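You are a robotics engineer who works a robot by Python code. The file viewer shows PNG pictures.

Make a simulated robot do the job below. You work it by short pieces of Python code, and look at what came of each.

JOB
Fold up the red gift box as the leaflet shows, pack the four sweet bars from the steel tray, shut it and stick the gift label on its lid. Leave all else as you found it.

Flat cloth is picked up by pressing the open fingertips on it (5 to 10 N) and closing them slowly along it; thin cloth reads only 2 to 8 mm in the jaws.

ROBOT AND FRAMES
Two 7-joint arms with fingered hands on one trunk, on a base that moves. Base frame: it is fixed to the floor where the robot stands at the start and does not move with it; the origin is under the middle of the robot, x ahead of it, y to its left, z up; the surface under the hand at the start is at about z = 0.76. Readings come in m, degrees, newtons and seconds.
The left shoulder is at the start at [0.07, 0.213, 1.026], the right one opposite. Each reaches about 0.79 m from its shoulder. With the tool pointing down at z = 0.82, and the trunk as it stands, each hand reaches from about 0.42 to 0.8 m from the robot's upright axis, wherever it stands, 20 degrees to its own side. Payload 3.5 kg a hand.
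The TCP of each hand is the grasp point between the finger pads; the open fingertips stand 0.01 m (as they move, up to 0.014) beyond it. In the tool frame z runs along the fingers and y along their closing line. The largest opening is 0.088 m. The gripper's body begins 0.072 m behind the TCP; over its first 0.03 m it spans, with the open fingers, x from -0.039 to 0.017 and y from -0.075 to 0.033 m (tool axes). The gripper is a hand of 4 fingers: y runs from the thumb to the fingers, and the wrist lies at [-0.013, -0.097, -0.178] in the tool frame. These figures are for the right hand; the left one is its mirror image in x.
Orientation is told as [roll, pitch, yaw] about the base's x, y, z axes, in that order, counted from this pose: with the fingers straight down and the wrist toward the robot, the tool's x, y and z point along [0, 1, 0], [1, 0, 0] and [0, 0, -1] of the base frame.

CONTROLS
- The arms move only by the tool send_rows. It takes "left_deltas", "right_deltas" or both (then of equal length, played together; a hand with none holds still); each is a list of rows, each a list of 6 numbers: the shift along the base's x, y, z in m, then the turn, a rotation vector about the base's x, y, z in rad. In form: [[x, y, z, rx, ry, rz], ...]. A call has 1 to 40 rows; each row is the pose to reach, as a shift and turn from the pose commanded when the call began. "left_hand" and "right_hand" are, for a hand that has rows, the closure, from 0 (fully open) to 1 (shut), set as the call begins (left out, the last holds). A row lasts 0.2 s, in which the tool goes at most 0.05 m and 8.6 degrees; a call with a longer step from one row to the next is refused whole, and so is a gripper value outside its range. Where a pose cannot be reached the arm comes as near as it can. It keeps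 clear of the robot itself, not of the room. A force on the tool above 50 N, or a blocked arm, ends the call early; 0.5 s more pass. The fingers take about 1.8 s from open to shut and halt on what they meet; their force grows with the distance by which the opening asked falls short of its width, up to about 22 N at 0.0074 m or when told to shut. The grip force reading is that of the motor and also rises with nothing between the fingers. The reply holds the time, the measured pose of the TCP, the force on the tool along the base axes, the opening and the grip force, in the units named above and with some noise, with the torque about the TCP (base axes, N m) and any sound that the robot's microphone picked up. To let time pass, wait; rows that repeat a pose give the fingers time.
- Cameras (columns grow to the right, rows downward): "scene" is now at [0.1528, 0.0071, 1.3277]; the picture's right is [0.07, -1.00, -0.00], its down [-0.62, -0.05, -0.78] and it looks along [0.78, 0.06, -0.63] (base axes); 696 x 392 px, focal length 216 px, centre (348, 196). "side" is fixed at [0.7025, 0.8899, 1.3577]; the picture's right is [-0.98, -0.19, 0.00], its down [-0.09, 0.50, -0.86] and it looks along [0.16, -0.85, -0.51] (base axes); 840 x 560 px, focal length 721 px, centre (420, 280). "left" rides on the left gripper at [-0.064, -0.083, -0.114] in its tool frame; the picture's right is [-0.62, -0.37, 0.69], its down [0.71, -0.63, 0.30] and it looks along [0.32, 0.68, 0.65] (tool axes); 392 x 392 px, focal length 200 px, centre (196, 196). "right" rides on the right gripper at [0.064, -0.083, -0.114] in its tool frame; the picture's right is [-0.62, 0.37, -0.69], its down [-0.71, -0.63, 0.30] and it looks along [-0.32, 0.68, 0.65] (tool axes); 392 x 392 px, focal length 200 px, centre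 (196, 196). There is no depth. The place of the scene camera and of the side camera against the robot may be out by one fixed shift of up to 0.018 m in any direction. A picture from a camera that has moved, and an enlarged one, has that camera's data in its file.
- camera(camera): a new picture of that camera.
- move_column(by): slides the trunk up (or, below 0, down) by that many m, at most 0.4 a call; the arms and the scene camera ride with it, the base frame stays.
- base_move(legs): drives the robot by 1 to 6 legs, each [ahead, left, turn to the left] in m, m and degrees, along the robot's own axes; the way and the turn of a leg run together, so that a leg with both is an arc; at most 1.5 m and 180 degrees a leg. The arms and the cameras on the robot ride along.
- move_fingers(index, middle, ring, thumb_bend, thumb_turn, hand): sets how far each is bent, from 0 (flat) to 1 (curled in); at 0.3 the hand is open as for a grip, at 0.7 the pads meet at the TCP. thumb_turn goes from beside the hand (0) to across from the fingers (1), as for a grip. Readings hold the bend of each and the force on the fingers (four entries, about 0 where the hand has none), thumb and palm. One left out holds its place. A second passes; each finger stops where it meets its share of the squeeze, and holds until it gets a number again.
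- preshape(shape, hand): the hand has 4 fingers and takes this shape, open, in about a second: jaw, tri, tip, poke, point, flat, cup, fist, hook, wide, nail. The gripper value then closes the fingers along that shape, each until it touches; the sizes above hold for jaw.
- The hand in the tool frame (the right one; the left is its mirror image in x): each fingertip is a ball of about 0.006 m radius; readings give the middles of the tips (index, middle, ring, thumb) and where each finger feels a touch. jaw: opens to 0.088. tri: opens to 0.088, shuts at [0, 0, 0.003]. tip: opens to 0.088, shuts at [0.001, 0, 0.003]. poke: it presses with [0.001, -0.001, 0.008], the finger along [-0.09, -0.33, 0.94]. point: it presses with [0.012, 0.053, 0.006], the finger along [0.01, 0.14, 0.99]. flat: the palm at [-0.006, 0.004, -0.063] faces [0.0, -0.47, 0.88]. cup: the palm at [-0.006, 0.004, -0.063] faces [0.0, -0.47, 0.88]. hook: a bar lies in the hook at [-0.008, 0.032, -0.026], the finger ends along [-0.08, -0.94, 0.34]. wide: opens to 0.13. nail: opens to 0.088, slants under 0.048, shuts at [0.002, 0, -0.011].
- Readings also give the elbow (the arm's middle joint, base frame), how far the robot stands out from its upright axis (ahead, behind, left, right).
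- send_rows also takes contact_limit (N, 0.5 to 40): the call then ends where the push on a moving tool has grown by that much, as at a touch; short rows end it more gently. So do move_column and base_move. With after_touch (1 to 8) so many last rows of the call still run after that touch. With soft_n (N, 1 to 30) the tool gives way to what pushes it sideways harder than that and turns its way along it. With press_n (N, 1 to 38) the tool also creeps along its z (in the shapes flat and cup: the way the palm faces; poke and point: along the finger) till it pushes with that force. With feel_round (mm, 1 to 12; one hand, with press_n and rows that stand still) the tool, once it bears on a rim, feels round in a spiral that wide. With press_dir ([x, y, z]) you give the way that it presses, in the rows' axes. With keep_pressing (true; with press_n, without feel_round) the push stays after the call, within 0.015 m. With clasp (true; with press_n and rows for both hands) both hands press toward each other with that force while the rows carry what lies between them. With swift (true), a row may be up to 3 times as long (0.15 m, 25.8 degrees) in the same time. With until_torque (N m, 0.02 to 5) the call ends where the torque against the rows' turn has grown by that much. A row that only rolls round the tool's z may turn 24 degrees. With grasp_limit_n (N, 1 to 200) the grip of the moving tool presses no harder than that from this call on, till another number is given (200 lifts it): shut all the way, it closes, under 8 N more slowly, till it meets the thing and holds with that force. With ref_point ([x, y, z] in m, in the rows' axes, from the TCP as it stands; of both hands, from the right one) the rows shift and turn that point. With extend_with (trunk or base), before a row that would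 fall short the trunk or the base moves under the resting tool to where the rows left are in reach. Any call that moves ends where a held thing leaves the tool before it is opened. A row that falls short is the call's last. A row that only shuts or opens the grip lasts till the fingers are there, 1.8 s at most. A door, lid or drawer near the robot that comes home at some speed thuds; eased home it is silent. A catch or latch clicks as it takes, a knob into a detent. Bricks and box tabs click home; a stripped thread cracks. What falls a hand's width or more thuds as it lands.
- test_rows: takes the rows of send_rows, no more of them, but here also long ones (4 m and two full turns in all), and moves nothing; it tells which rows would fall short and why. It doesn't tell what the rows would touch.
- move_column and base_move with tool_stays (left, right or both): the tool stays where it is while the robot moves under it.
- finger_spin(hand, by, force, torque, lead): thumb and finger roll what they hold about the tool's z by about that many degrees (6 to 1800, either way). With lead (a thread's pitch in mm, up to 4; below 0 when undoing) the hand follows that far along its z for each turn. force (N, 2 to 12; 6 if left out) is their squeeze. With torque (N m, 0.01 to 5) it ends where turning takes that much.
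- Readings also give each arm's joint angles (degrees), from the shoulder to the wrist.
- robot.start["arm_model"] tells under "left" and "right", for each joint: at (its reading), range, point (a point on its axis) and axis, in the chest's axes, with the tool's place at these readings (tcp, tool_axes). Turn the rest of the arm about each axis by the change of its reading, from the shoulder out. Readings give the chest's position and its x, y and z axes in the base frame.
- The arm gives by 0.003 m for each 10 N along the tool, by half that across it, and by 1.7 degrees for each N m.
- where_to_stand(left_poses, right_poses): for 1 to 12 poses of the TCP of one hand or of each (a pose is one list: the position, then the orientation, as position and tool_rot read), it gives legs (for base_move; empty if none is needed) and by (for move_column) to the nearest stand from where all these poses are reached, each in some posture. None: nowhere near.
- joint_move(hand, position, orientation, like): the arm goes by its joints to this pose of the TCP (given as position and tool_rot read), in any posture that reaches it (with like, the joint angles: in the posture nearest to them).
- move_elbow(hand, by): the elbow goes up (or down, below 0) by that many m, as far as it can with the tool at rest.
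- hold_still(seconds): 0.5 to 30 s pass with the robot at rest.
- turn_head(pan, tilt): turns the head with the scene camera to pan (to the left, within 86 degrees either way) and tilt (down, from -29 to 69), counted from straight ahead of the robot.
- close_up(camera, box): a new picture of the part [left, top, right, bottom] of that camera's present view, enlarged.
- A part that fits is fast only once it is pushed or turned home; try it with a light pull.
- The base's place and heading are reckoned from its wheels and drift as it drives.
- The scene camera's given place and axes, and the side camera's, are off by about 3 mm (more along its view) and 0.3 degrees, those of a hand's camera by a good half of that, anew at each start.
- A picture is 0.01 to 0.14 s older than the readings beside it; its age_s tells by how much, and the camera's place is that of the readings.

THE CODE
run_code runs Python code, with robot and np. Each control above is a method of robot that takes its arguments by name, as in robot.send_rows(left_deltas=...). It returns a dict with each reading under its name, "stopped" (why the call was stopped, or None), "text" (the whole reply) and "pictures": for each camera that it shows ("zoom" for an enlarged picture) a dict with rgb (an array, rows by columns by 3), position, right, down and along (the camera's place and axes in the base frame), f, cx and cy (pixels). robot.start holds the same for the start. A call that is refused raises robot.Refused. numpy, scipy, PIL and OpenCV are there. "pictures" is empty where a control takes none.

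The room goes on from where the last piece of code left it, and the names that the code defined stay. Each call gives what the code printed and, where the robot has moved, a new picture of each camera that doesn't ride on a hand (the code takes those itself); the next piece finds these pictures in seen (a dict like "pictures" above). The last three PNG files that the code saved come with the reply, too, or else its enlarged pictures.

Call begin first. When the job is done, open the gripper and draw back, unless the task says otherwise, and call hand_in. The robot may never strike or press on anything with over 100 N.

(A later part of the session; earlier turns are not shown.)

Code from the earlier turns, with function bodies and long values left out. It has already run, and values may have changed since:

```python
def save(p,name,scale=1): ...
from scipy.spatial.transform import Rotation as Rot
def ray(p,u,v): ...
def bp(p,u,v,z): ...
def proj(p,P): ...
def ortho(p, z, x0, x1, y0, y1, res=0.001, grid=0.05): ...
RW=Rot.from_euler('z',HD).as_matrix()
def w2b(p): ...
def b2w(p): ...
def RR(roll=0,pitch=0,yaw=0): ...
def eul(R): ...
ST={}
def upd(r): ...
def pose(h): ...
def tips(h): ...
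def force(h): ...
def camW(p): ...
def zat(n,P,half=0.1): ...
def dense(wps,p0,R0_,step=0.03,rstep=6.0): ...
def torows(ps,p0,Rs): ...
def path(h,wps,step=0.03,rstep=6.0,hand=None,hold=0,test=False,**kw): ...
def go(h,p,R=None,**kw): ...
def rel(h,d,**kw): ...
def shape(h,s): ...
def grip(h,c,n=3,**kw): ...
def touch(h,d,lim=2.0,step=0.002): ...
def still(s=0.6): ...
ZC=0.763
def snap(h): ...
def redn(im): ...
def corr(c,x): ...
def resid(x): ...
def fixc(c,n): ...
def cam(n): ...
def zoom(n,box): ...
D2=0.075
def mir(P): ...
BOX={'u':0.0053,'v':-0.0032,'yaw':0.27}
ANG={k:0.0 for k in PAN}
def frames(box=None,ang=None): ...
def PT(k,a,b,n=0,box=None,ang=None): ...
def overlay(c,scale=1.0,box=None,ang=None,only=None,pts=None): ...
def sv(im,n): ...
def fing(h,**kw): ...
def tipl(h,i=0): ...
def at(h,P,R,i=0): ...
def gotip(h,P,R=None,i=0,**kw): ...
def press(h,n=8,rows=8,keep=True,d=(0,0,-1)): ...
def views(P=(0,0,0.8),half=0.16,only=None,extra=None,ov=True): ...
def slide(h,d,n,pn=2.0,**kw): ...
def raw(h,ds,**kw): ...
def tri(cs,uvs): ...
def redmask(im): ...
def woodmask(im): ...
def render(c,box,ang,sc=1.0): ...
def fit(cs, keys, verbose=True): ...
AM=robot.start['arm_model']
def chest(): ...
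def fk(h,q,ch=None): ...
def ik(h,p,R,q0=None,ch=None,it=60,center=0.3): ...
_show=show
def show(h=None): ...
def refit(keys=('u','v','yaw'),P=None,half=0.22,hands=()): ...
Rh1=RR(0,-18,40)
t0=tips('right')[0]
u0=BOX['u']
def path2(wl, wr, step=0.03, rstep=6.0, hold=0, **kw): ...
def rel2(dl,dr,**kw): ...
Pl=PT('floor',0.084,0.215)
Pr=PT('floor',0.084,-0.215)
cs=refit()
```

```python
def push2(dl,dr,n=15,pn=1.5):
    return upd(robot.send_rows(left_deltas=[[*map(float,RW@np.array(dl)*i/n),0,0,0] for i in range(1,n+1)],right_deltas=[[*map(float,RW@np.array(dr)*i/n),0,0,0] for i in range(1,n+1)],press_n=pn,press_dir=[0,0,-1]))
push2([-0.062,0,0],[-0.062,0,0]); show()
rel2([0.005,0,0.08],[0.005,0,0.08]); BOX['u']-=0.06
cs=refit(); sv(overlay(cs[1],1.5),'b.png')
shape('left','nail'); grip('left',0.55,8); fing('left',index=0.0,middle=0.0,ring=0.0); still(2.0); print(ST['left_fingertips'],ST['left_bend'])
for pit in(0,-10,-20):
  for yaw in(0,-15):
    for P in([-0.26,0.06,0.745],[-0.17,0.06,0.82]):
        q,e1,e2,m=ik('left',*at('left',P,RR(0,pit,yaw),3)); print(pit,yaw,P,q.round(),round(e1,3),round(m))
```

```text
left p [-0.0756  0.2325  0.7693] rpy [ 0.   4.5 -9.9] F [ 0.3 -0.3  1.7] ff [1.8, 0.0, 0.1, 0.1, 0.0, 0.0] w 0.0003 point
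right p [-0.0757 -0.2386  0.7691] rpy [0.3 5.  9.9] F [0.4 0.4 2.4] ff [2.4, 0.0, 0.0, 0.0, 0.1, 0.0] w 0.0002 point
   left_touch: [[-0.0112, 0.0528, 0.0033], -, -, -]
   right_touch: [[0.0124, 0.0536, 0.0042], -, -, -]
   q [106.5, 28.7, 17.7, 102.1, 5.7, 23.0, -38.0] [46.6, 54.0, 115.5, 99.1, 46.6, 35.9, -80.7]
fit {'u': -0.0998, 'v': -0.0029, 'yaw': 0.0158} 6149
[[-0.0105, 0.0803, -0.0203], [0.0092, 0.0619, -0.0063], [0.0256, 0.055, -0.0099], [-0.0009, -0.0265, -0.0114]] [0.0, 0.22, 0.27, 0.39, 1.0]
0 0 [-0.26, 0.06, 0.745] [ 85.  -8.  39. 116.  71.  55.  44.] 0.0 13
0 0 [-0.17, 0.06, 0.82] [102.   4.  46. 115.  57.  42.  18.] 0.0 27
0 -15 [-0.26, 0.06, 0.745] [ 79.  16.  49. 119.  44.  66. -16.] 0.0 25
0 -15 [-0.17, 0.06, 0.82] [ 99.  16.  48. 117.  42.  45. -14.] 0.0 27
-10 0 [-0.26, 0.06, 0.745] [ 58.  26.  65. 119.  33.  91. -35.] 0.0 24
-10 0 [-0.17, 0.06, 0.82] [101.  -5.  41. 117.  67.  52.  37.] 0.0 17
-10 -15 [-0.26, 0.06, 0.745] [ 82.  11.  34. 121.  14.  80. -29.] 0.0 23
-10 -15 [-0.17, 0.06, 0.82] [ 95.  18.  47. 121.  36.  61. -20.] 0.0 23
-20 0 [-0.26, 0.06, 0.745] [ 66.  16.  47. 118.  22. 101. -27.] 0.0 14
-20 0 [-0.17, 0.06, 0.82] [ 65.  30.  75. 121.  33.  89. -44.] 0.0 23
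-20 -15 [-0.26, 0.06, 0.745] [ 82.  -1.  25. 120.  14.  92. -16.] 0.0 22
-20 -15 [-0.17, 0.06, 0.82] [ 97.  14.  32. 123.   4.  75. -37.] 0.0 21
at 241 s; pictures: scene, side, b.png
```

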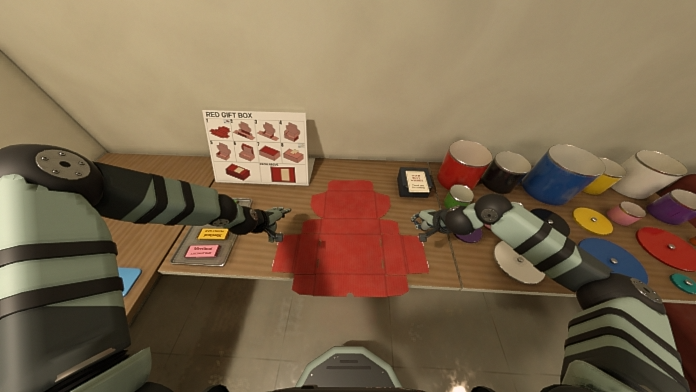

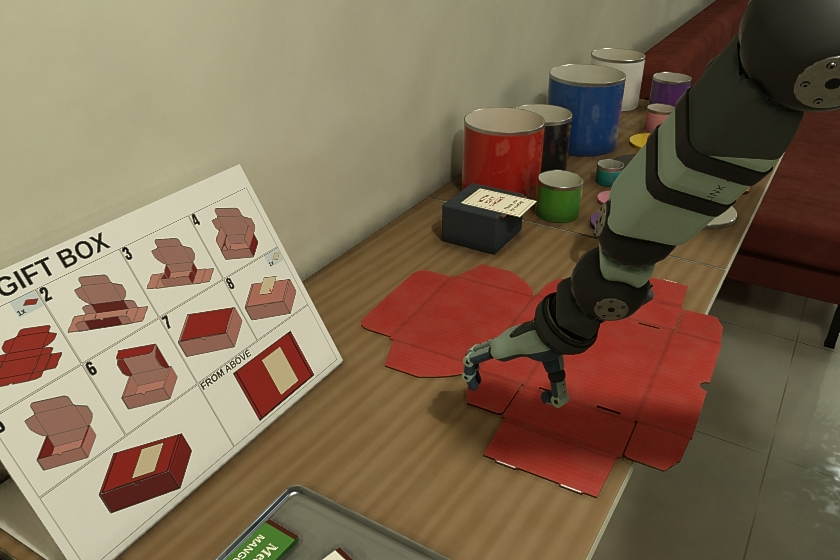

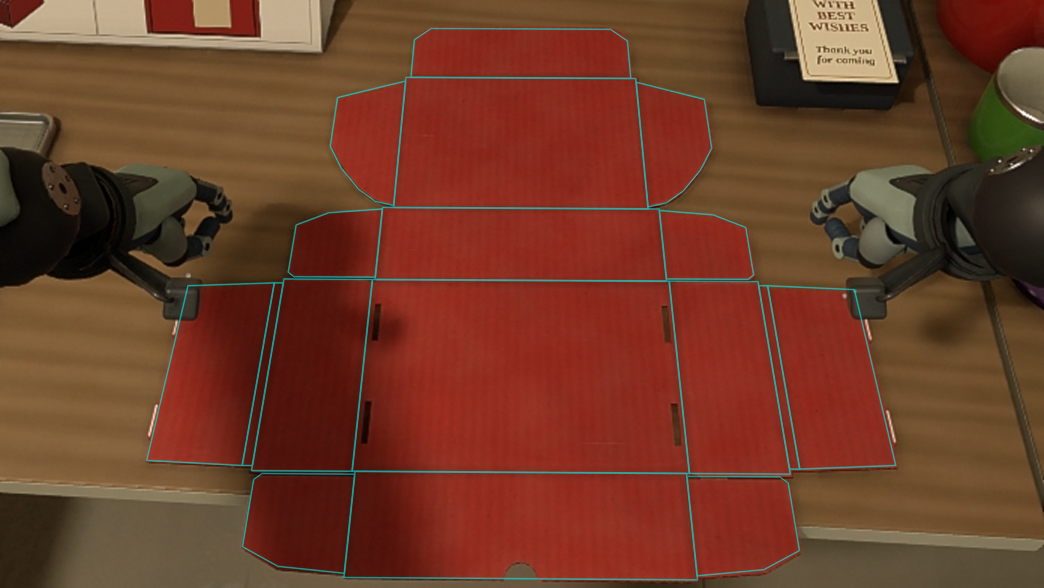

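```python
def A(**kw): a=dict(ANG); a.update(kw); return a
def hold(h,P,R,n=10,above=0.05):
    gotip(h,[P[0],P[1],max(0.77+above,tips(h)[0][2])],R); gotip(h,[P[0],P[1],0.776],R)
    touch(h,[0,0,-0.018],3,0.001); press(h,n,8)
shape('left','nail'); grip('left',0.55,10)
RL=RR(0,-20,-15)
path('left',[at('left',[-0.2,0.16,0.85],RR(0,-10,-15),3)])
hold('right',PT('floor',0.05,0.035),RR(0,10,65),12); show('right')
P0=PT('F',-D2-0.055,0.03,-0.016)
path('left',[at('left',[P0[0]-0.03,P0[1],0.82],RL,3),at('left',[P0[0]-0.03,P0[1],P0[2]],RL,3)],step=0.015)
show(); print(tips('left'),P0); views((-0.17,0.03,0.79),0.12,only=['F','floor'],extra=['left','right'])
```

```text
stopped: stopped in row 11 (right hand): the force on the tool changed by as much as was asked; the commanded pose now lies on the row's line, as far along as the tool got
right p [-0.0608 -0.0233  0.7743] rpy [ 0.3  8.3 64.8] F [-2.1 -2.2 11. ] ff [11.2, 0.0, 0.0, 0.1, 0.0, 0.0] w 0.0002 point
   right_touch: [[0.0112, 0.0565, 0.0033], -, -, -]
   q [111.6, 35.4, 17.2, 136.8, -12.4, 59.2, -60.2] [63.2, 20.0, 104.6, 71.9, 57.9, 14.4, -116.7]
left p [-0.2319  0.0197  0.7507] rpy [ -0.1 -19.9 -14.7] F [-0.3  0.   6.7] ff [6.9, 0.1, 0.0, 0.1, 0.1, 0.0] w 0.0418 nail
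right p [-0.0599 -0.0226  0.7758] rpy [ 0.1  8.2 64.9] F [-1.3 -2.8 12.4] ff [12.2, 0.0, 0.0, 0.0, 0.0, 0.1] w 0.0806 point
   left_touch: [[-0.0042, 0.024, -0.0044], -, -, -]
   right_touch: [[0.0112, 0.0575, 0.0038], -, -, -]
   q [81.6, -11.6, 11.0, 117.4, -45.5, 93.7, -58.6] [63.1, 19.6, 104.2, 71.0, 57.2, 14.1, -117.1]
[[-0.2126  0.0133  0.7699]
 [-0.246   0.0307  0.7866]
 [-0.2474  0.0458  0.7924]
 [-0.2609  0.0264  0.7524]] [-0.2299  0.0271  0.747 ]
at 258 s; pictures: scene, side, a.png, b.png, c.png
```

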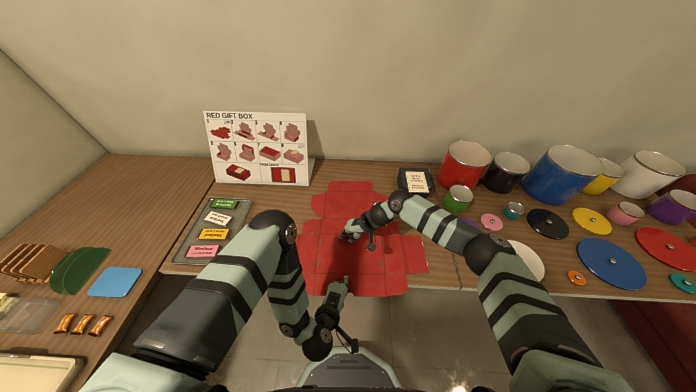

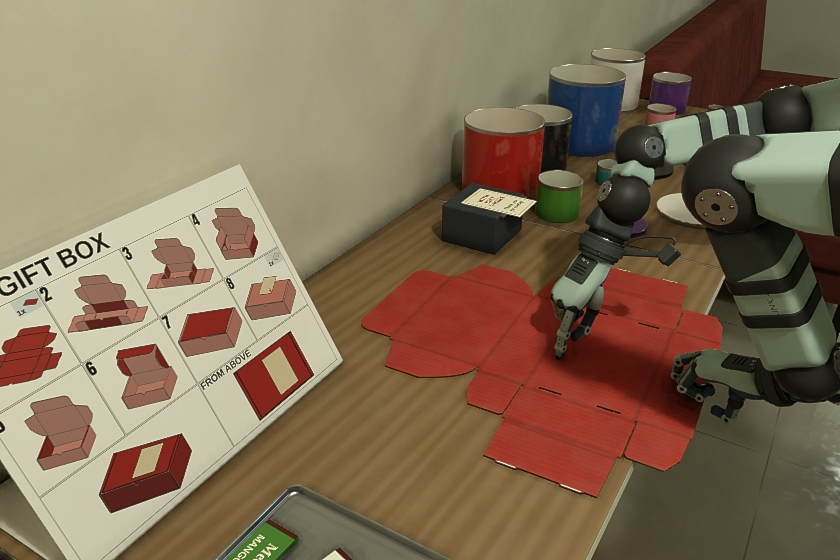

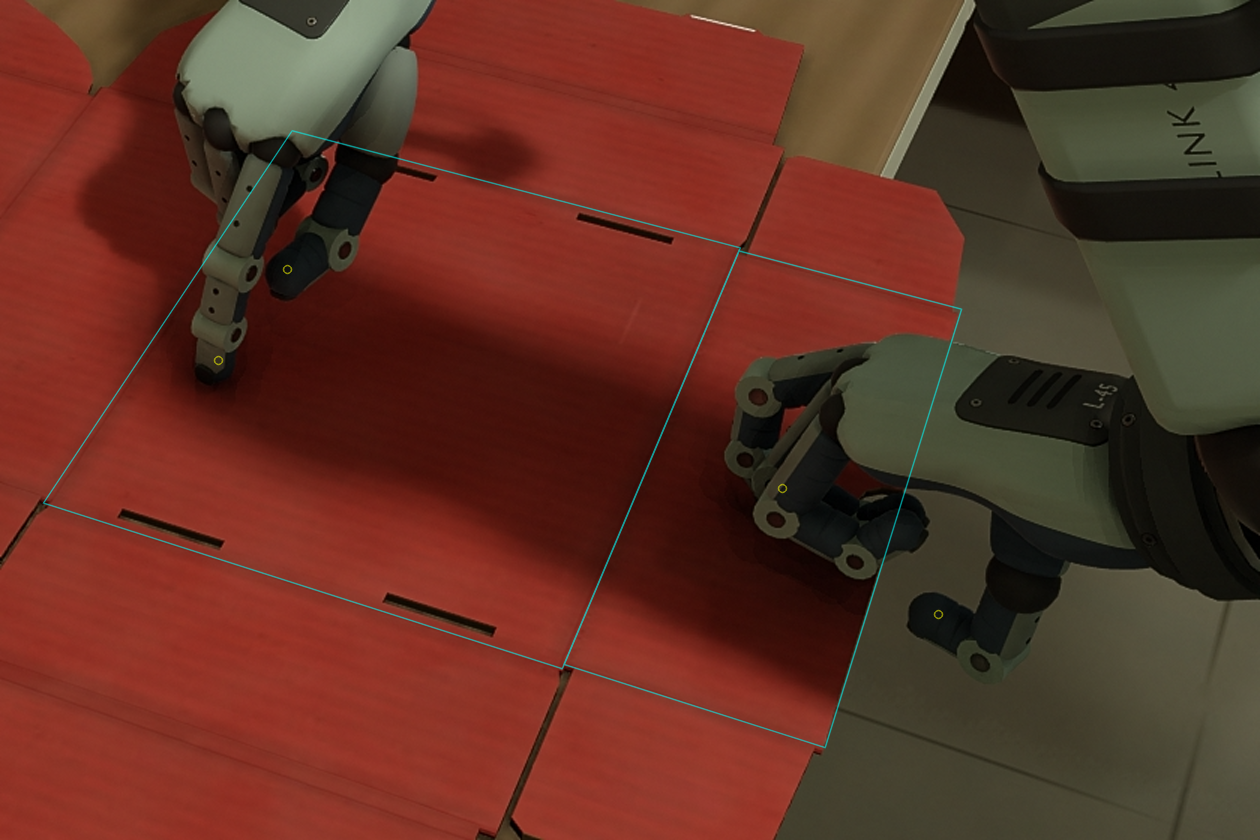

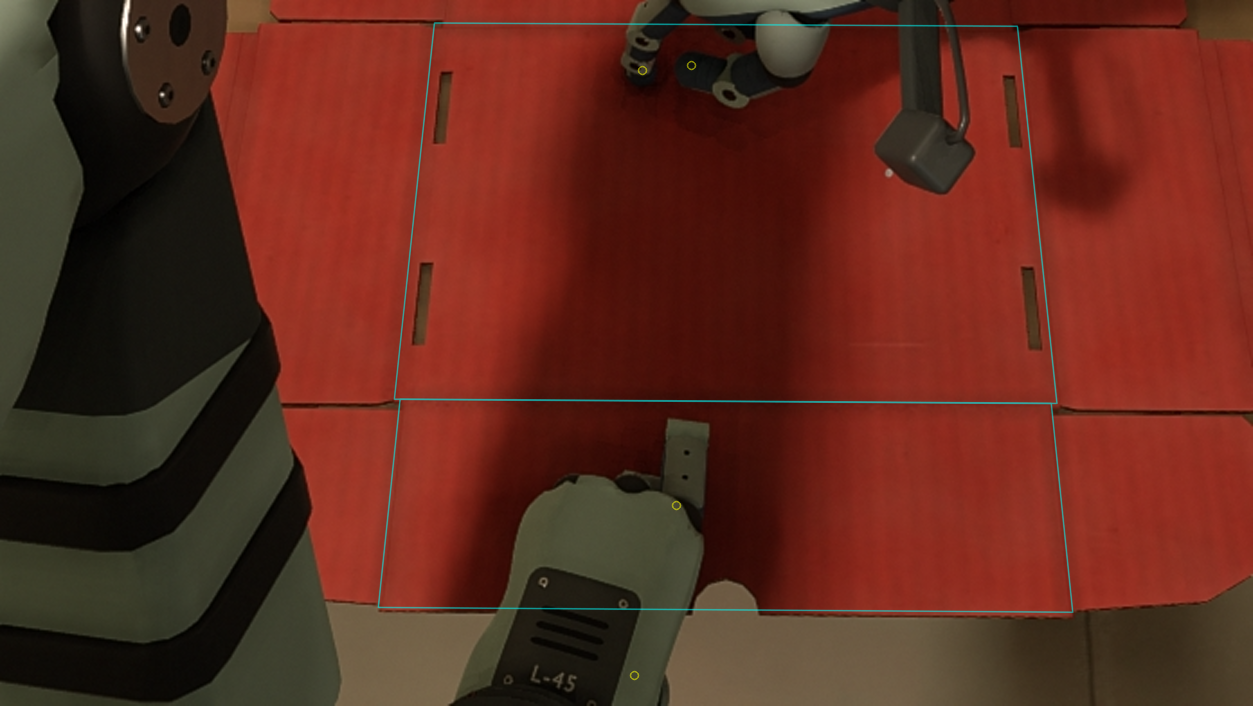

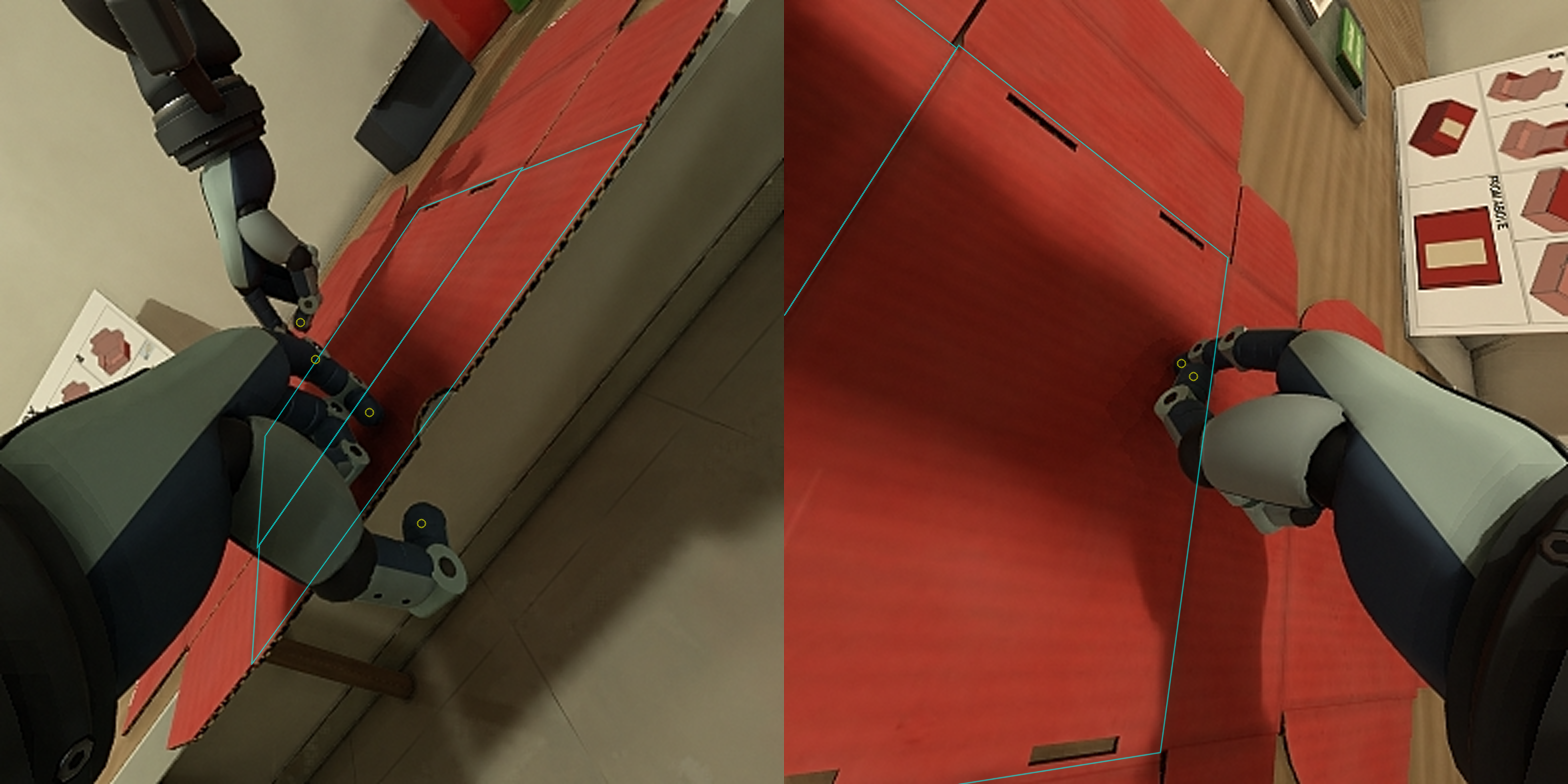

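```python
rel('left',[0,0,0.006])
RL=RR(0,-28,-15)
gotip('left',[-0.26,0.027,0.7495],RL,i=3,step=0.01,rstep=3); print(tips('left')[[0,3]],ST['left_finger forces'])
gotip('left',[-0.231,0.027,0.7495],RL,i=3,step=0.008); print(tips('left')[[0,3]],ST['left_finger forces'])
def log(h,tag=''):
    print(tag,'F',force(h).round(1),'ff',ST[h+'_finger forces'],'hold',force('left' if h=='right' else 'right').round(1))
for th in(10,20,30,45):
    P=PT('F',-D2-0.055,0.03,-0.008,ang=A(F=th))
    path('left',[at('left',P,RR(0,-28+th*0.12,-15),3)],step=0.005,hold=2); log('left',th)
ANG['F']=45; cs=refit(['u','v','yaw','F'],hands=['right']); views((-0.17,0.03,0.79),0.14,extra=['left','right'])
```

```text
[[-0.2147  0.0149  0.7714]
 [-0.261   0.0281  0.7475]] [0.0, 0.0, 0.0, 0.1, 0.0, 0.0]
[[-0.1839  0.0146  0.7726]
 [-0.2308  0.0263  0.7488]] [0.0, 0.0, 0.0, 0.0, 2.5, 0.0]
10 F [-3.5 -1.1 -1. ] ff [0.0, 0.0, 0.0, 0.0, 3.4, 0.1] hold [ 0.3 -1.9 12.5]
20 F [-1.9  1.3 -2. ] ff [0.0, 0.1, 0.0, 0.0, 3.1, 0.1] hold [ 1.3 -1.7 12.5]
30 F [ 1.  -0.5 -1.9] ff [0.1, 0.0, 0.0, 0.1, 2.1, 0.1] hold [ 0.2 -1.8 12.5]
45 F [-5.7  0.8 -1.2] ff [0.0, 0.1, 0.0, 0.1, 7.0, 0.0] hold [ 3.1 -2.2 11.8]
fit {'u': -0.0942, 'v': -0.005, 'yaw': 1.1555, 'F': 28.2577} 10107
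at 266 s; pictures: scene, side, a.png, b.png, c.png
```

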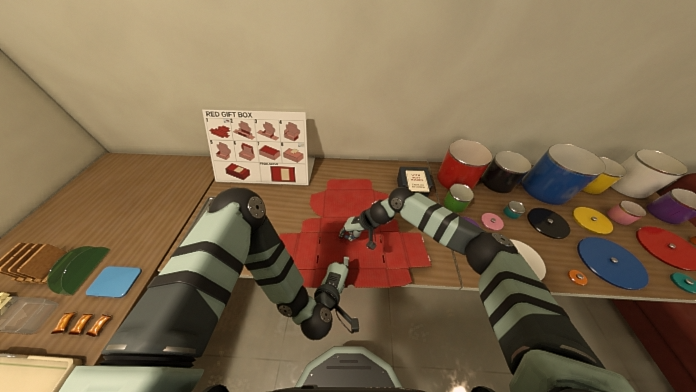

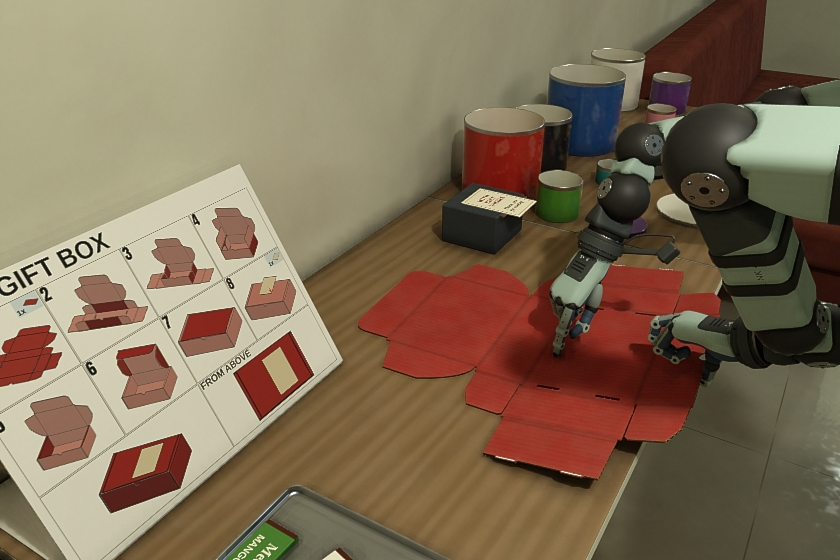

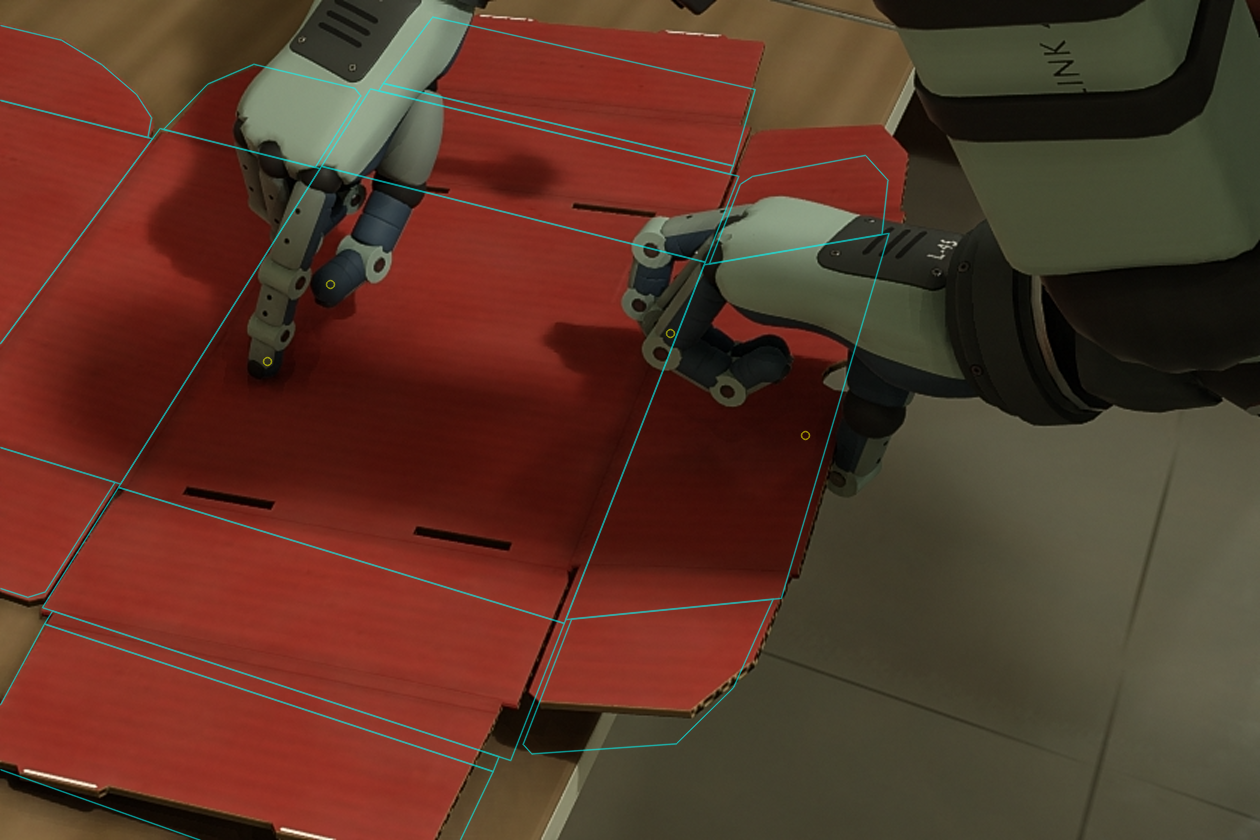

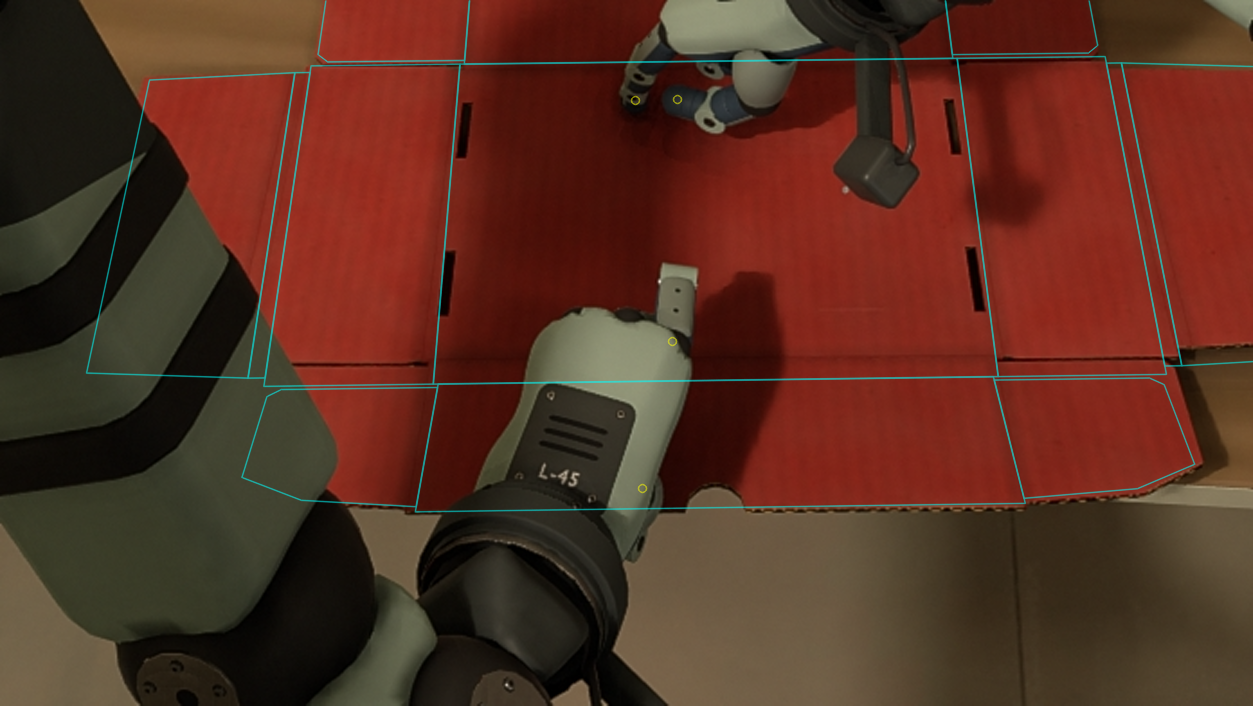

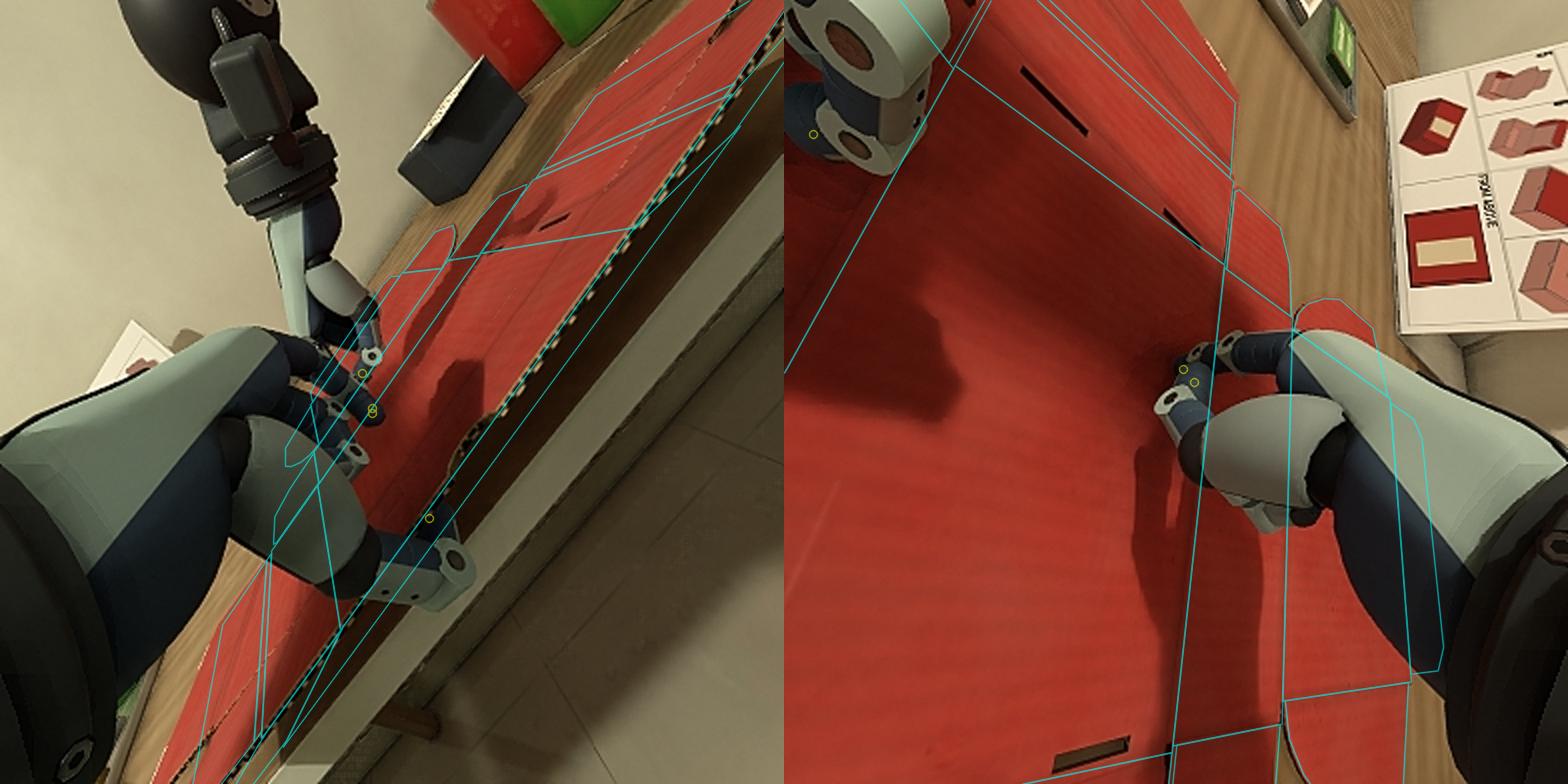

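```python
path('left',[at('left',[-0.232,0.027,0.775],RR(0,-26,-15),3),at('left',[-0.25,0.027,0.752],RR(0,-28,-15),3),at('left',[-0.275,0.027,0.752],RR(0,-28,-15),3),at('left',[-0.275,0.07,0.80],RR(0,-25,-15),3)],step=0.008)
rel('right',[0,0,0.04]); shape('right','jaw'); still(1.0)
ANG['F']=5; cs=refit(['u','v','yaw','F'],hands=['left']); show()
views((-0.15,0.0,0.78),0.16,extra=['left','right'])
```

```text
fit {'u': -0.0985, 'v': -0.0017, 'yaw': -0.6146, 'F': 1.1814} 7279
left p [-0.2427  0.0693  0.8013] rpy [ -0.3 -25.3 -14.9] F [ 0.2 -0.  -0.7] ff [0.1, 0.0, 0.0, 0.0, 0.1, 0.0] w 0.042 nail
right p [-0.0614 -0.0238  0.8071] rpy [-0.1  9.7 64.5] F [-1.   0.4 -0.6] ff [0.0, 0.1, 0.0, 0.0, 0.0, 0.0] w 0.0858 jaw
   q [91.5, -10.8, 12.7, 133.3, -9.0, 104.1, -21.3] [67.4, 20.4, 104.6, 75.6, 62.9, 14.3, -110.8]
at 274 s; pictures: scene, side, a.png, b.png, c.png
```

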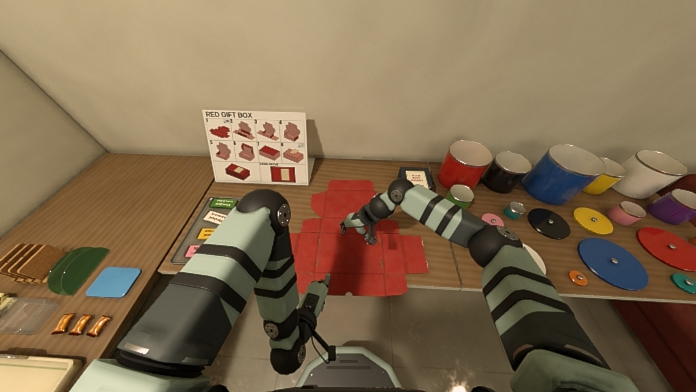

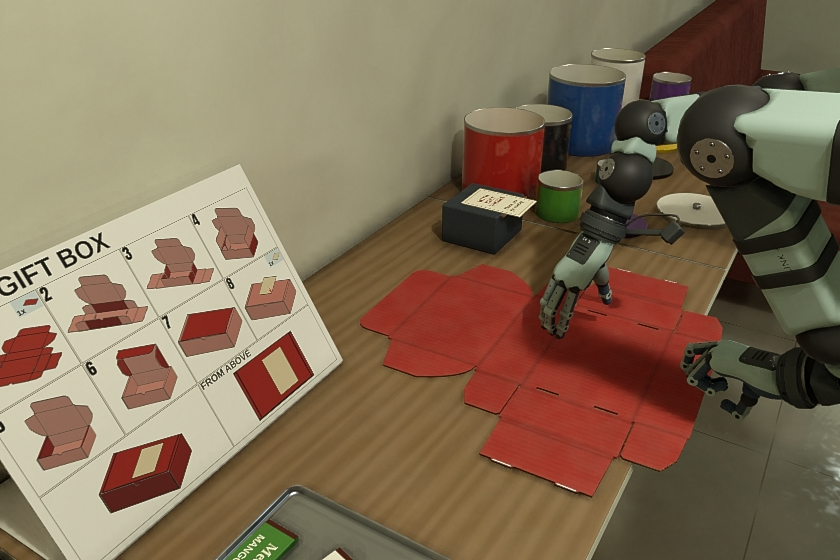

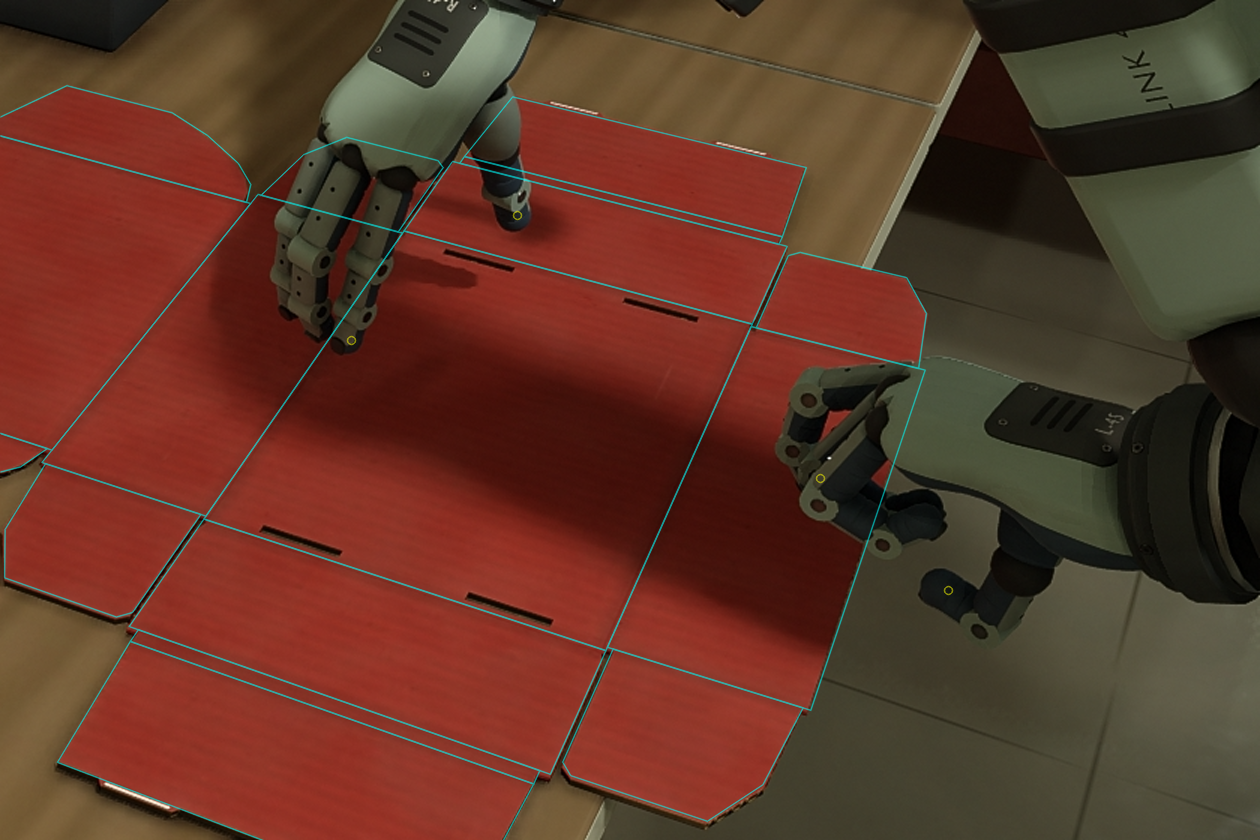

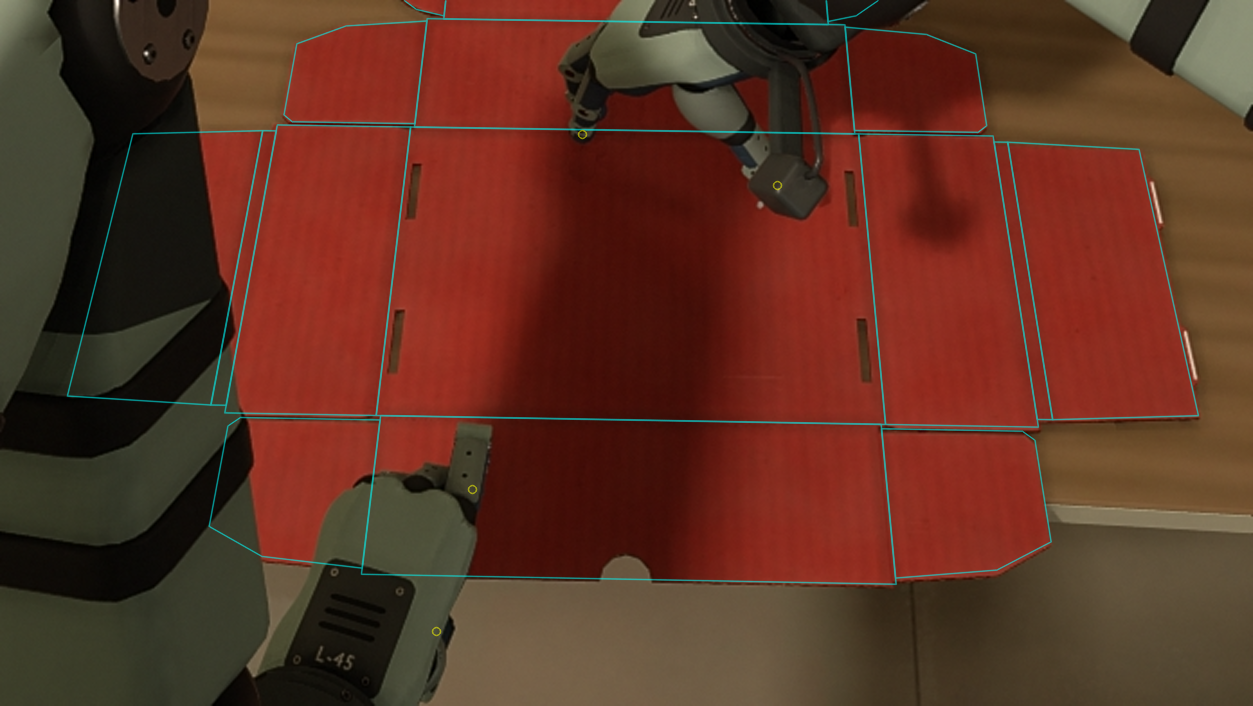

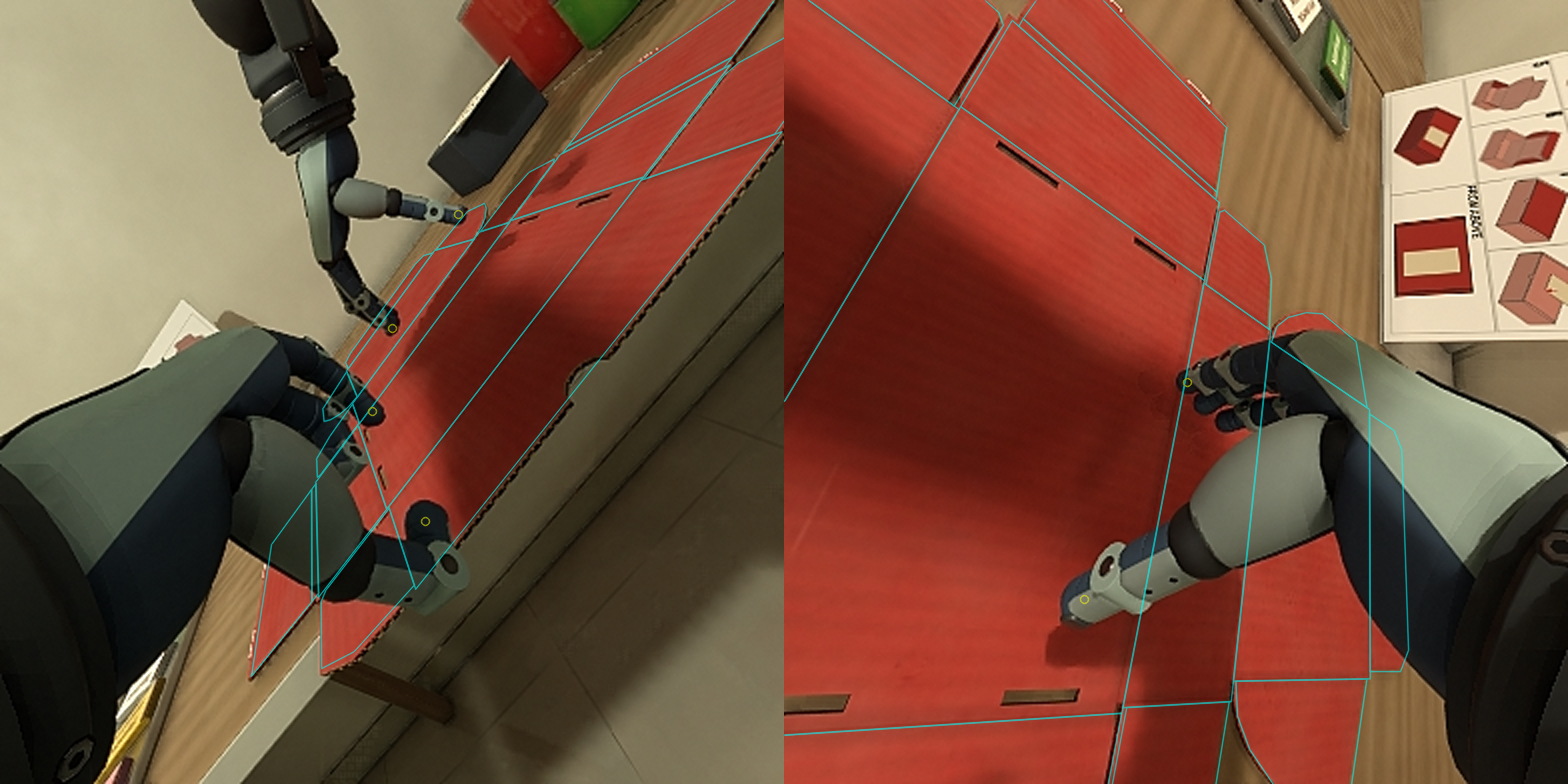

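```python
def holdjaw(h,P,R,n=15):
    go(h,[P[0],P[1],max(0.82,pose(h)[0][2])],R); go(h,[P[0],P[1],0.781],R)
    touch(h,[0,0,-0.02],3,0.001); press(h,n,8)
holdjaw('right',PT('floor',-0.022,-0.045),RR(0,-1.5,85)); show('right')
P0=PT('F',-D2-0.058,0.06,-0.013)
path('left',[at('left',[P0[0]-0.03,P0[1],0.78],RL,3),at('left',[P0[0]-0.03,P0[1],0.7495],RL,3),at('left',[P0[0],P0[1],0.7495],RL,3)],step=0.008); log('left','in')
for th in(10,20,30,45,60):
    P=PT('F',-D2-0.058,0.06,-0.008,ang=A(F=th))
    path('left',[at('left',P,RR(0,-28+th*0.15,-15),3)],step=0.005,hold=2); log('left',th)
ANG['F']=58; cs=refit(['u','v','yaw','F'],hands=['right']); views((-0.17,0.03,0.79),0.14,extra=['left','right'])
```

```text
stopped: stopped in row 12 (right hand): the force on the tool changed by as much as was asked; the commanded pose now lies on the row's line, as far along as the tool got
right p [-0.1232 -0.0475  0.7704] rpy [-0.2 -2.2 85.1] F [-4.3 -5.  14.9] ff [0.0, 11.6, 0.0, 0.0, 3.9, 0.0] w 0.0806 jaw
   right_touch: [-, [-0.0076, 0.0519, 0.01], -, [-0.0001, -0.051, 0.0055]]
   q [91.6, -10.7, 12.7, 133.1, -9.0, 103.8, -21.3] [57.2, 33.4, 104.7, 86.7, 53.0, 0.7, -134.3]
in F [ 0.9 -0.2 -0.6] ff [0.1, 0.0, 0.0, 0.1, 0.0, 0.0] hold [-2.3 -2.5 15. ]
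10 F [-0.3  0.6 -1.9] ff [0.0, 0.0, 0.1, 0.0, 2.0, 0.0] hold [-1.4 -1.4 13.9]
20 F [ 0.1  0.8 -5.4] ff [0.0, 0.0, 0.0, 0.1, 5.0, 0.1] hold [-1.6 -0.8 15. ]
30 F [ 0.3  1.  -4.1] ff [0.1, 0.0, 0.0, 0.1, 3.7, 0.0] hold [-0.5 -1.8 15. ]
45 F [-2.   0.1 -3.9] ff [0.1, 0.0, 0.0, 0.1, 4.6, 0.0] hold [ 0.7  0.8 14.5]
60 F [-1.8 -1.1 -4.7] ff [0.0, 0.0, 0.0, 0.0, 4.1, 0.0] hold [ 2.2  1.6 15.4]
fit {'u': -0.0948, 'v': 0.0006, 'yaw': -1.97, 'F': 57.8166} 6307
at 299 s; pictures: scene, side, a.png, b.png, c.png
```

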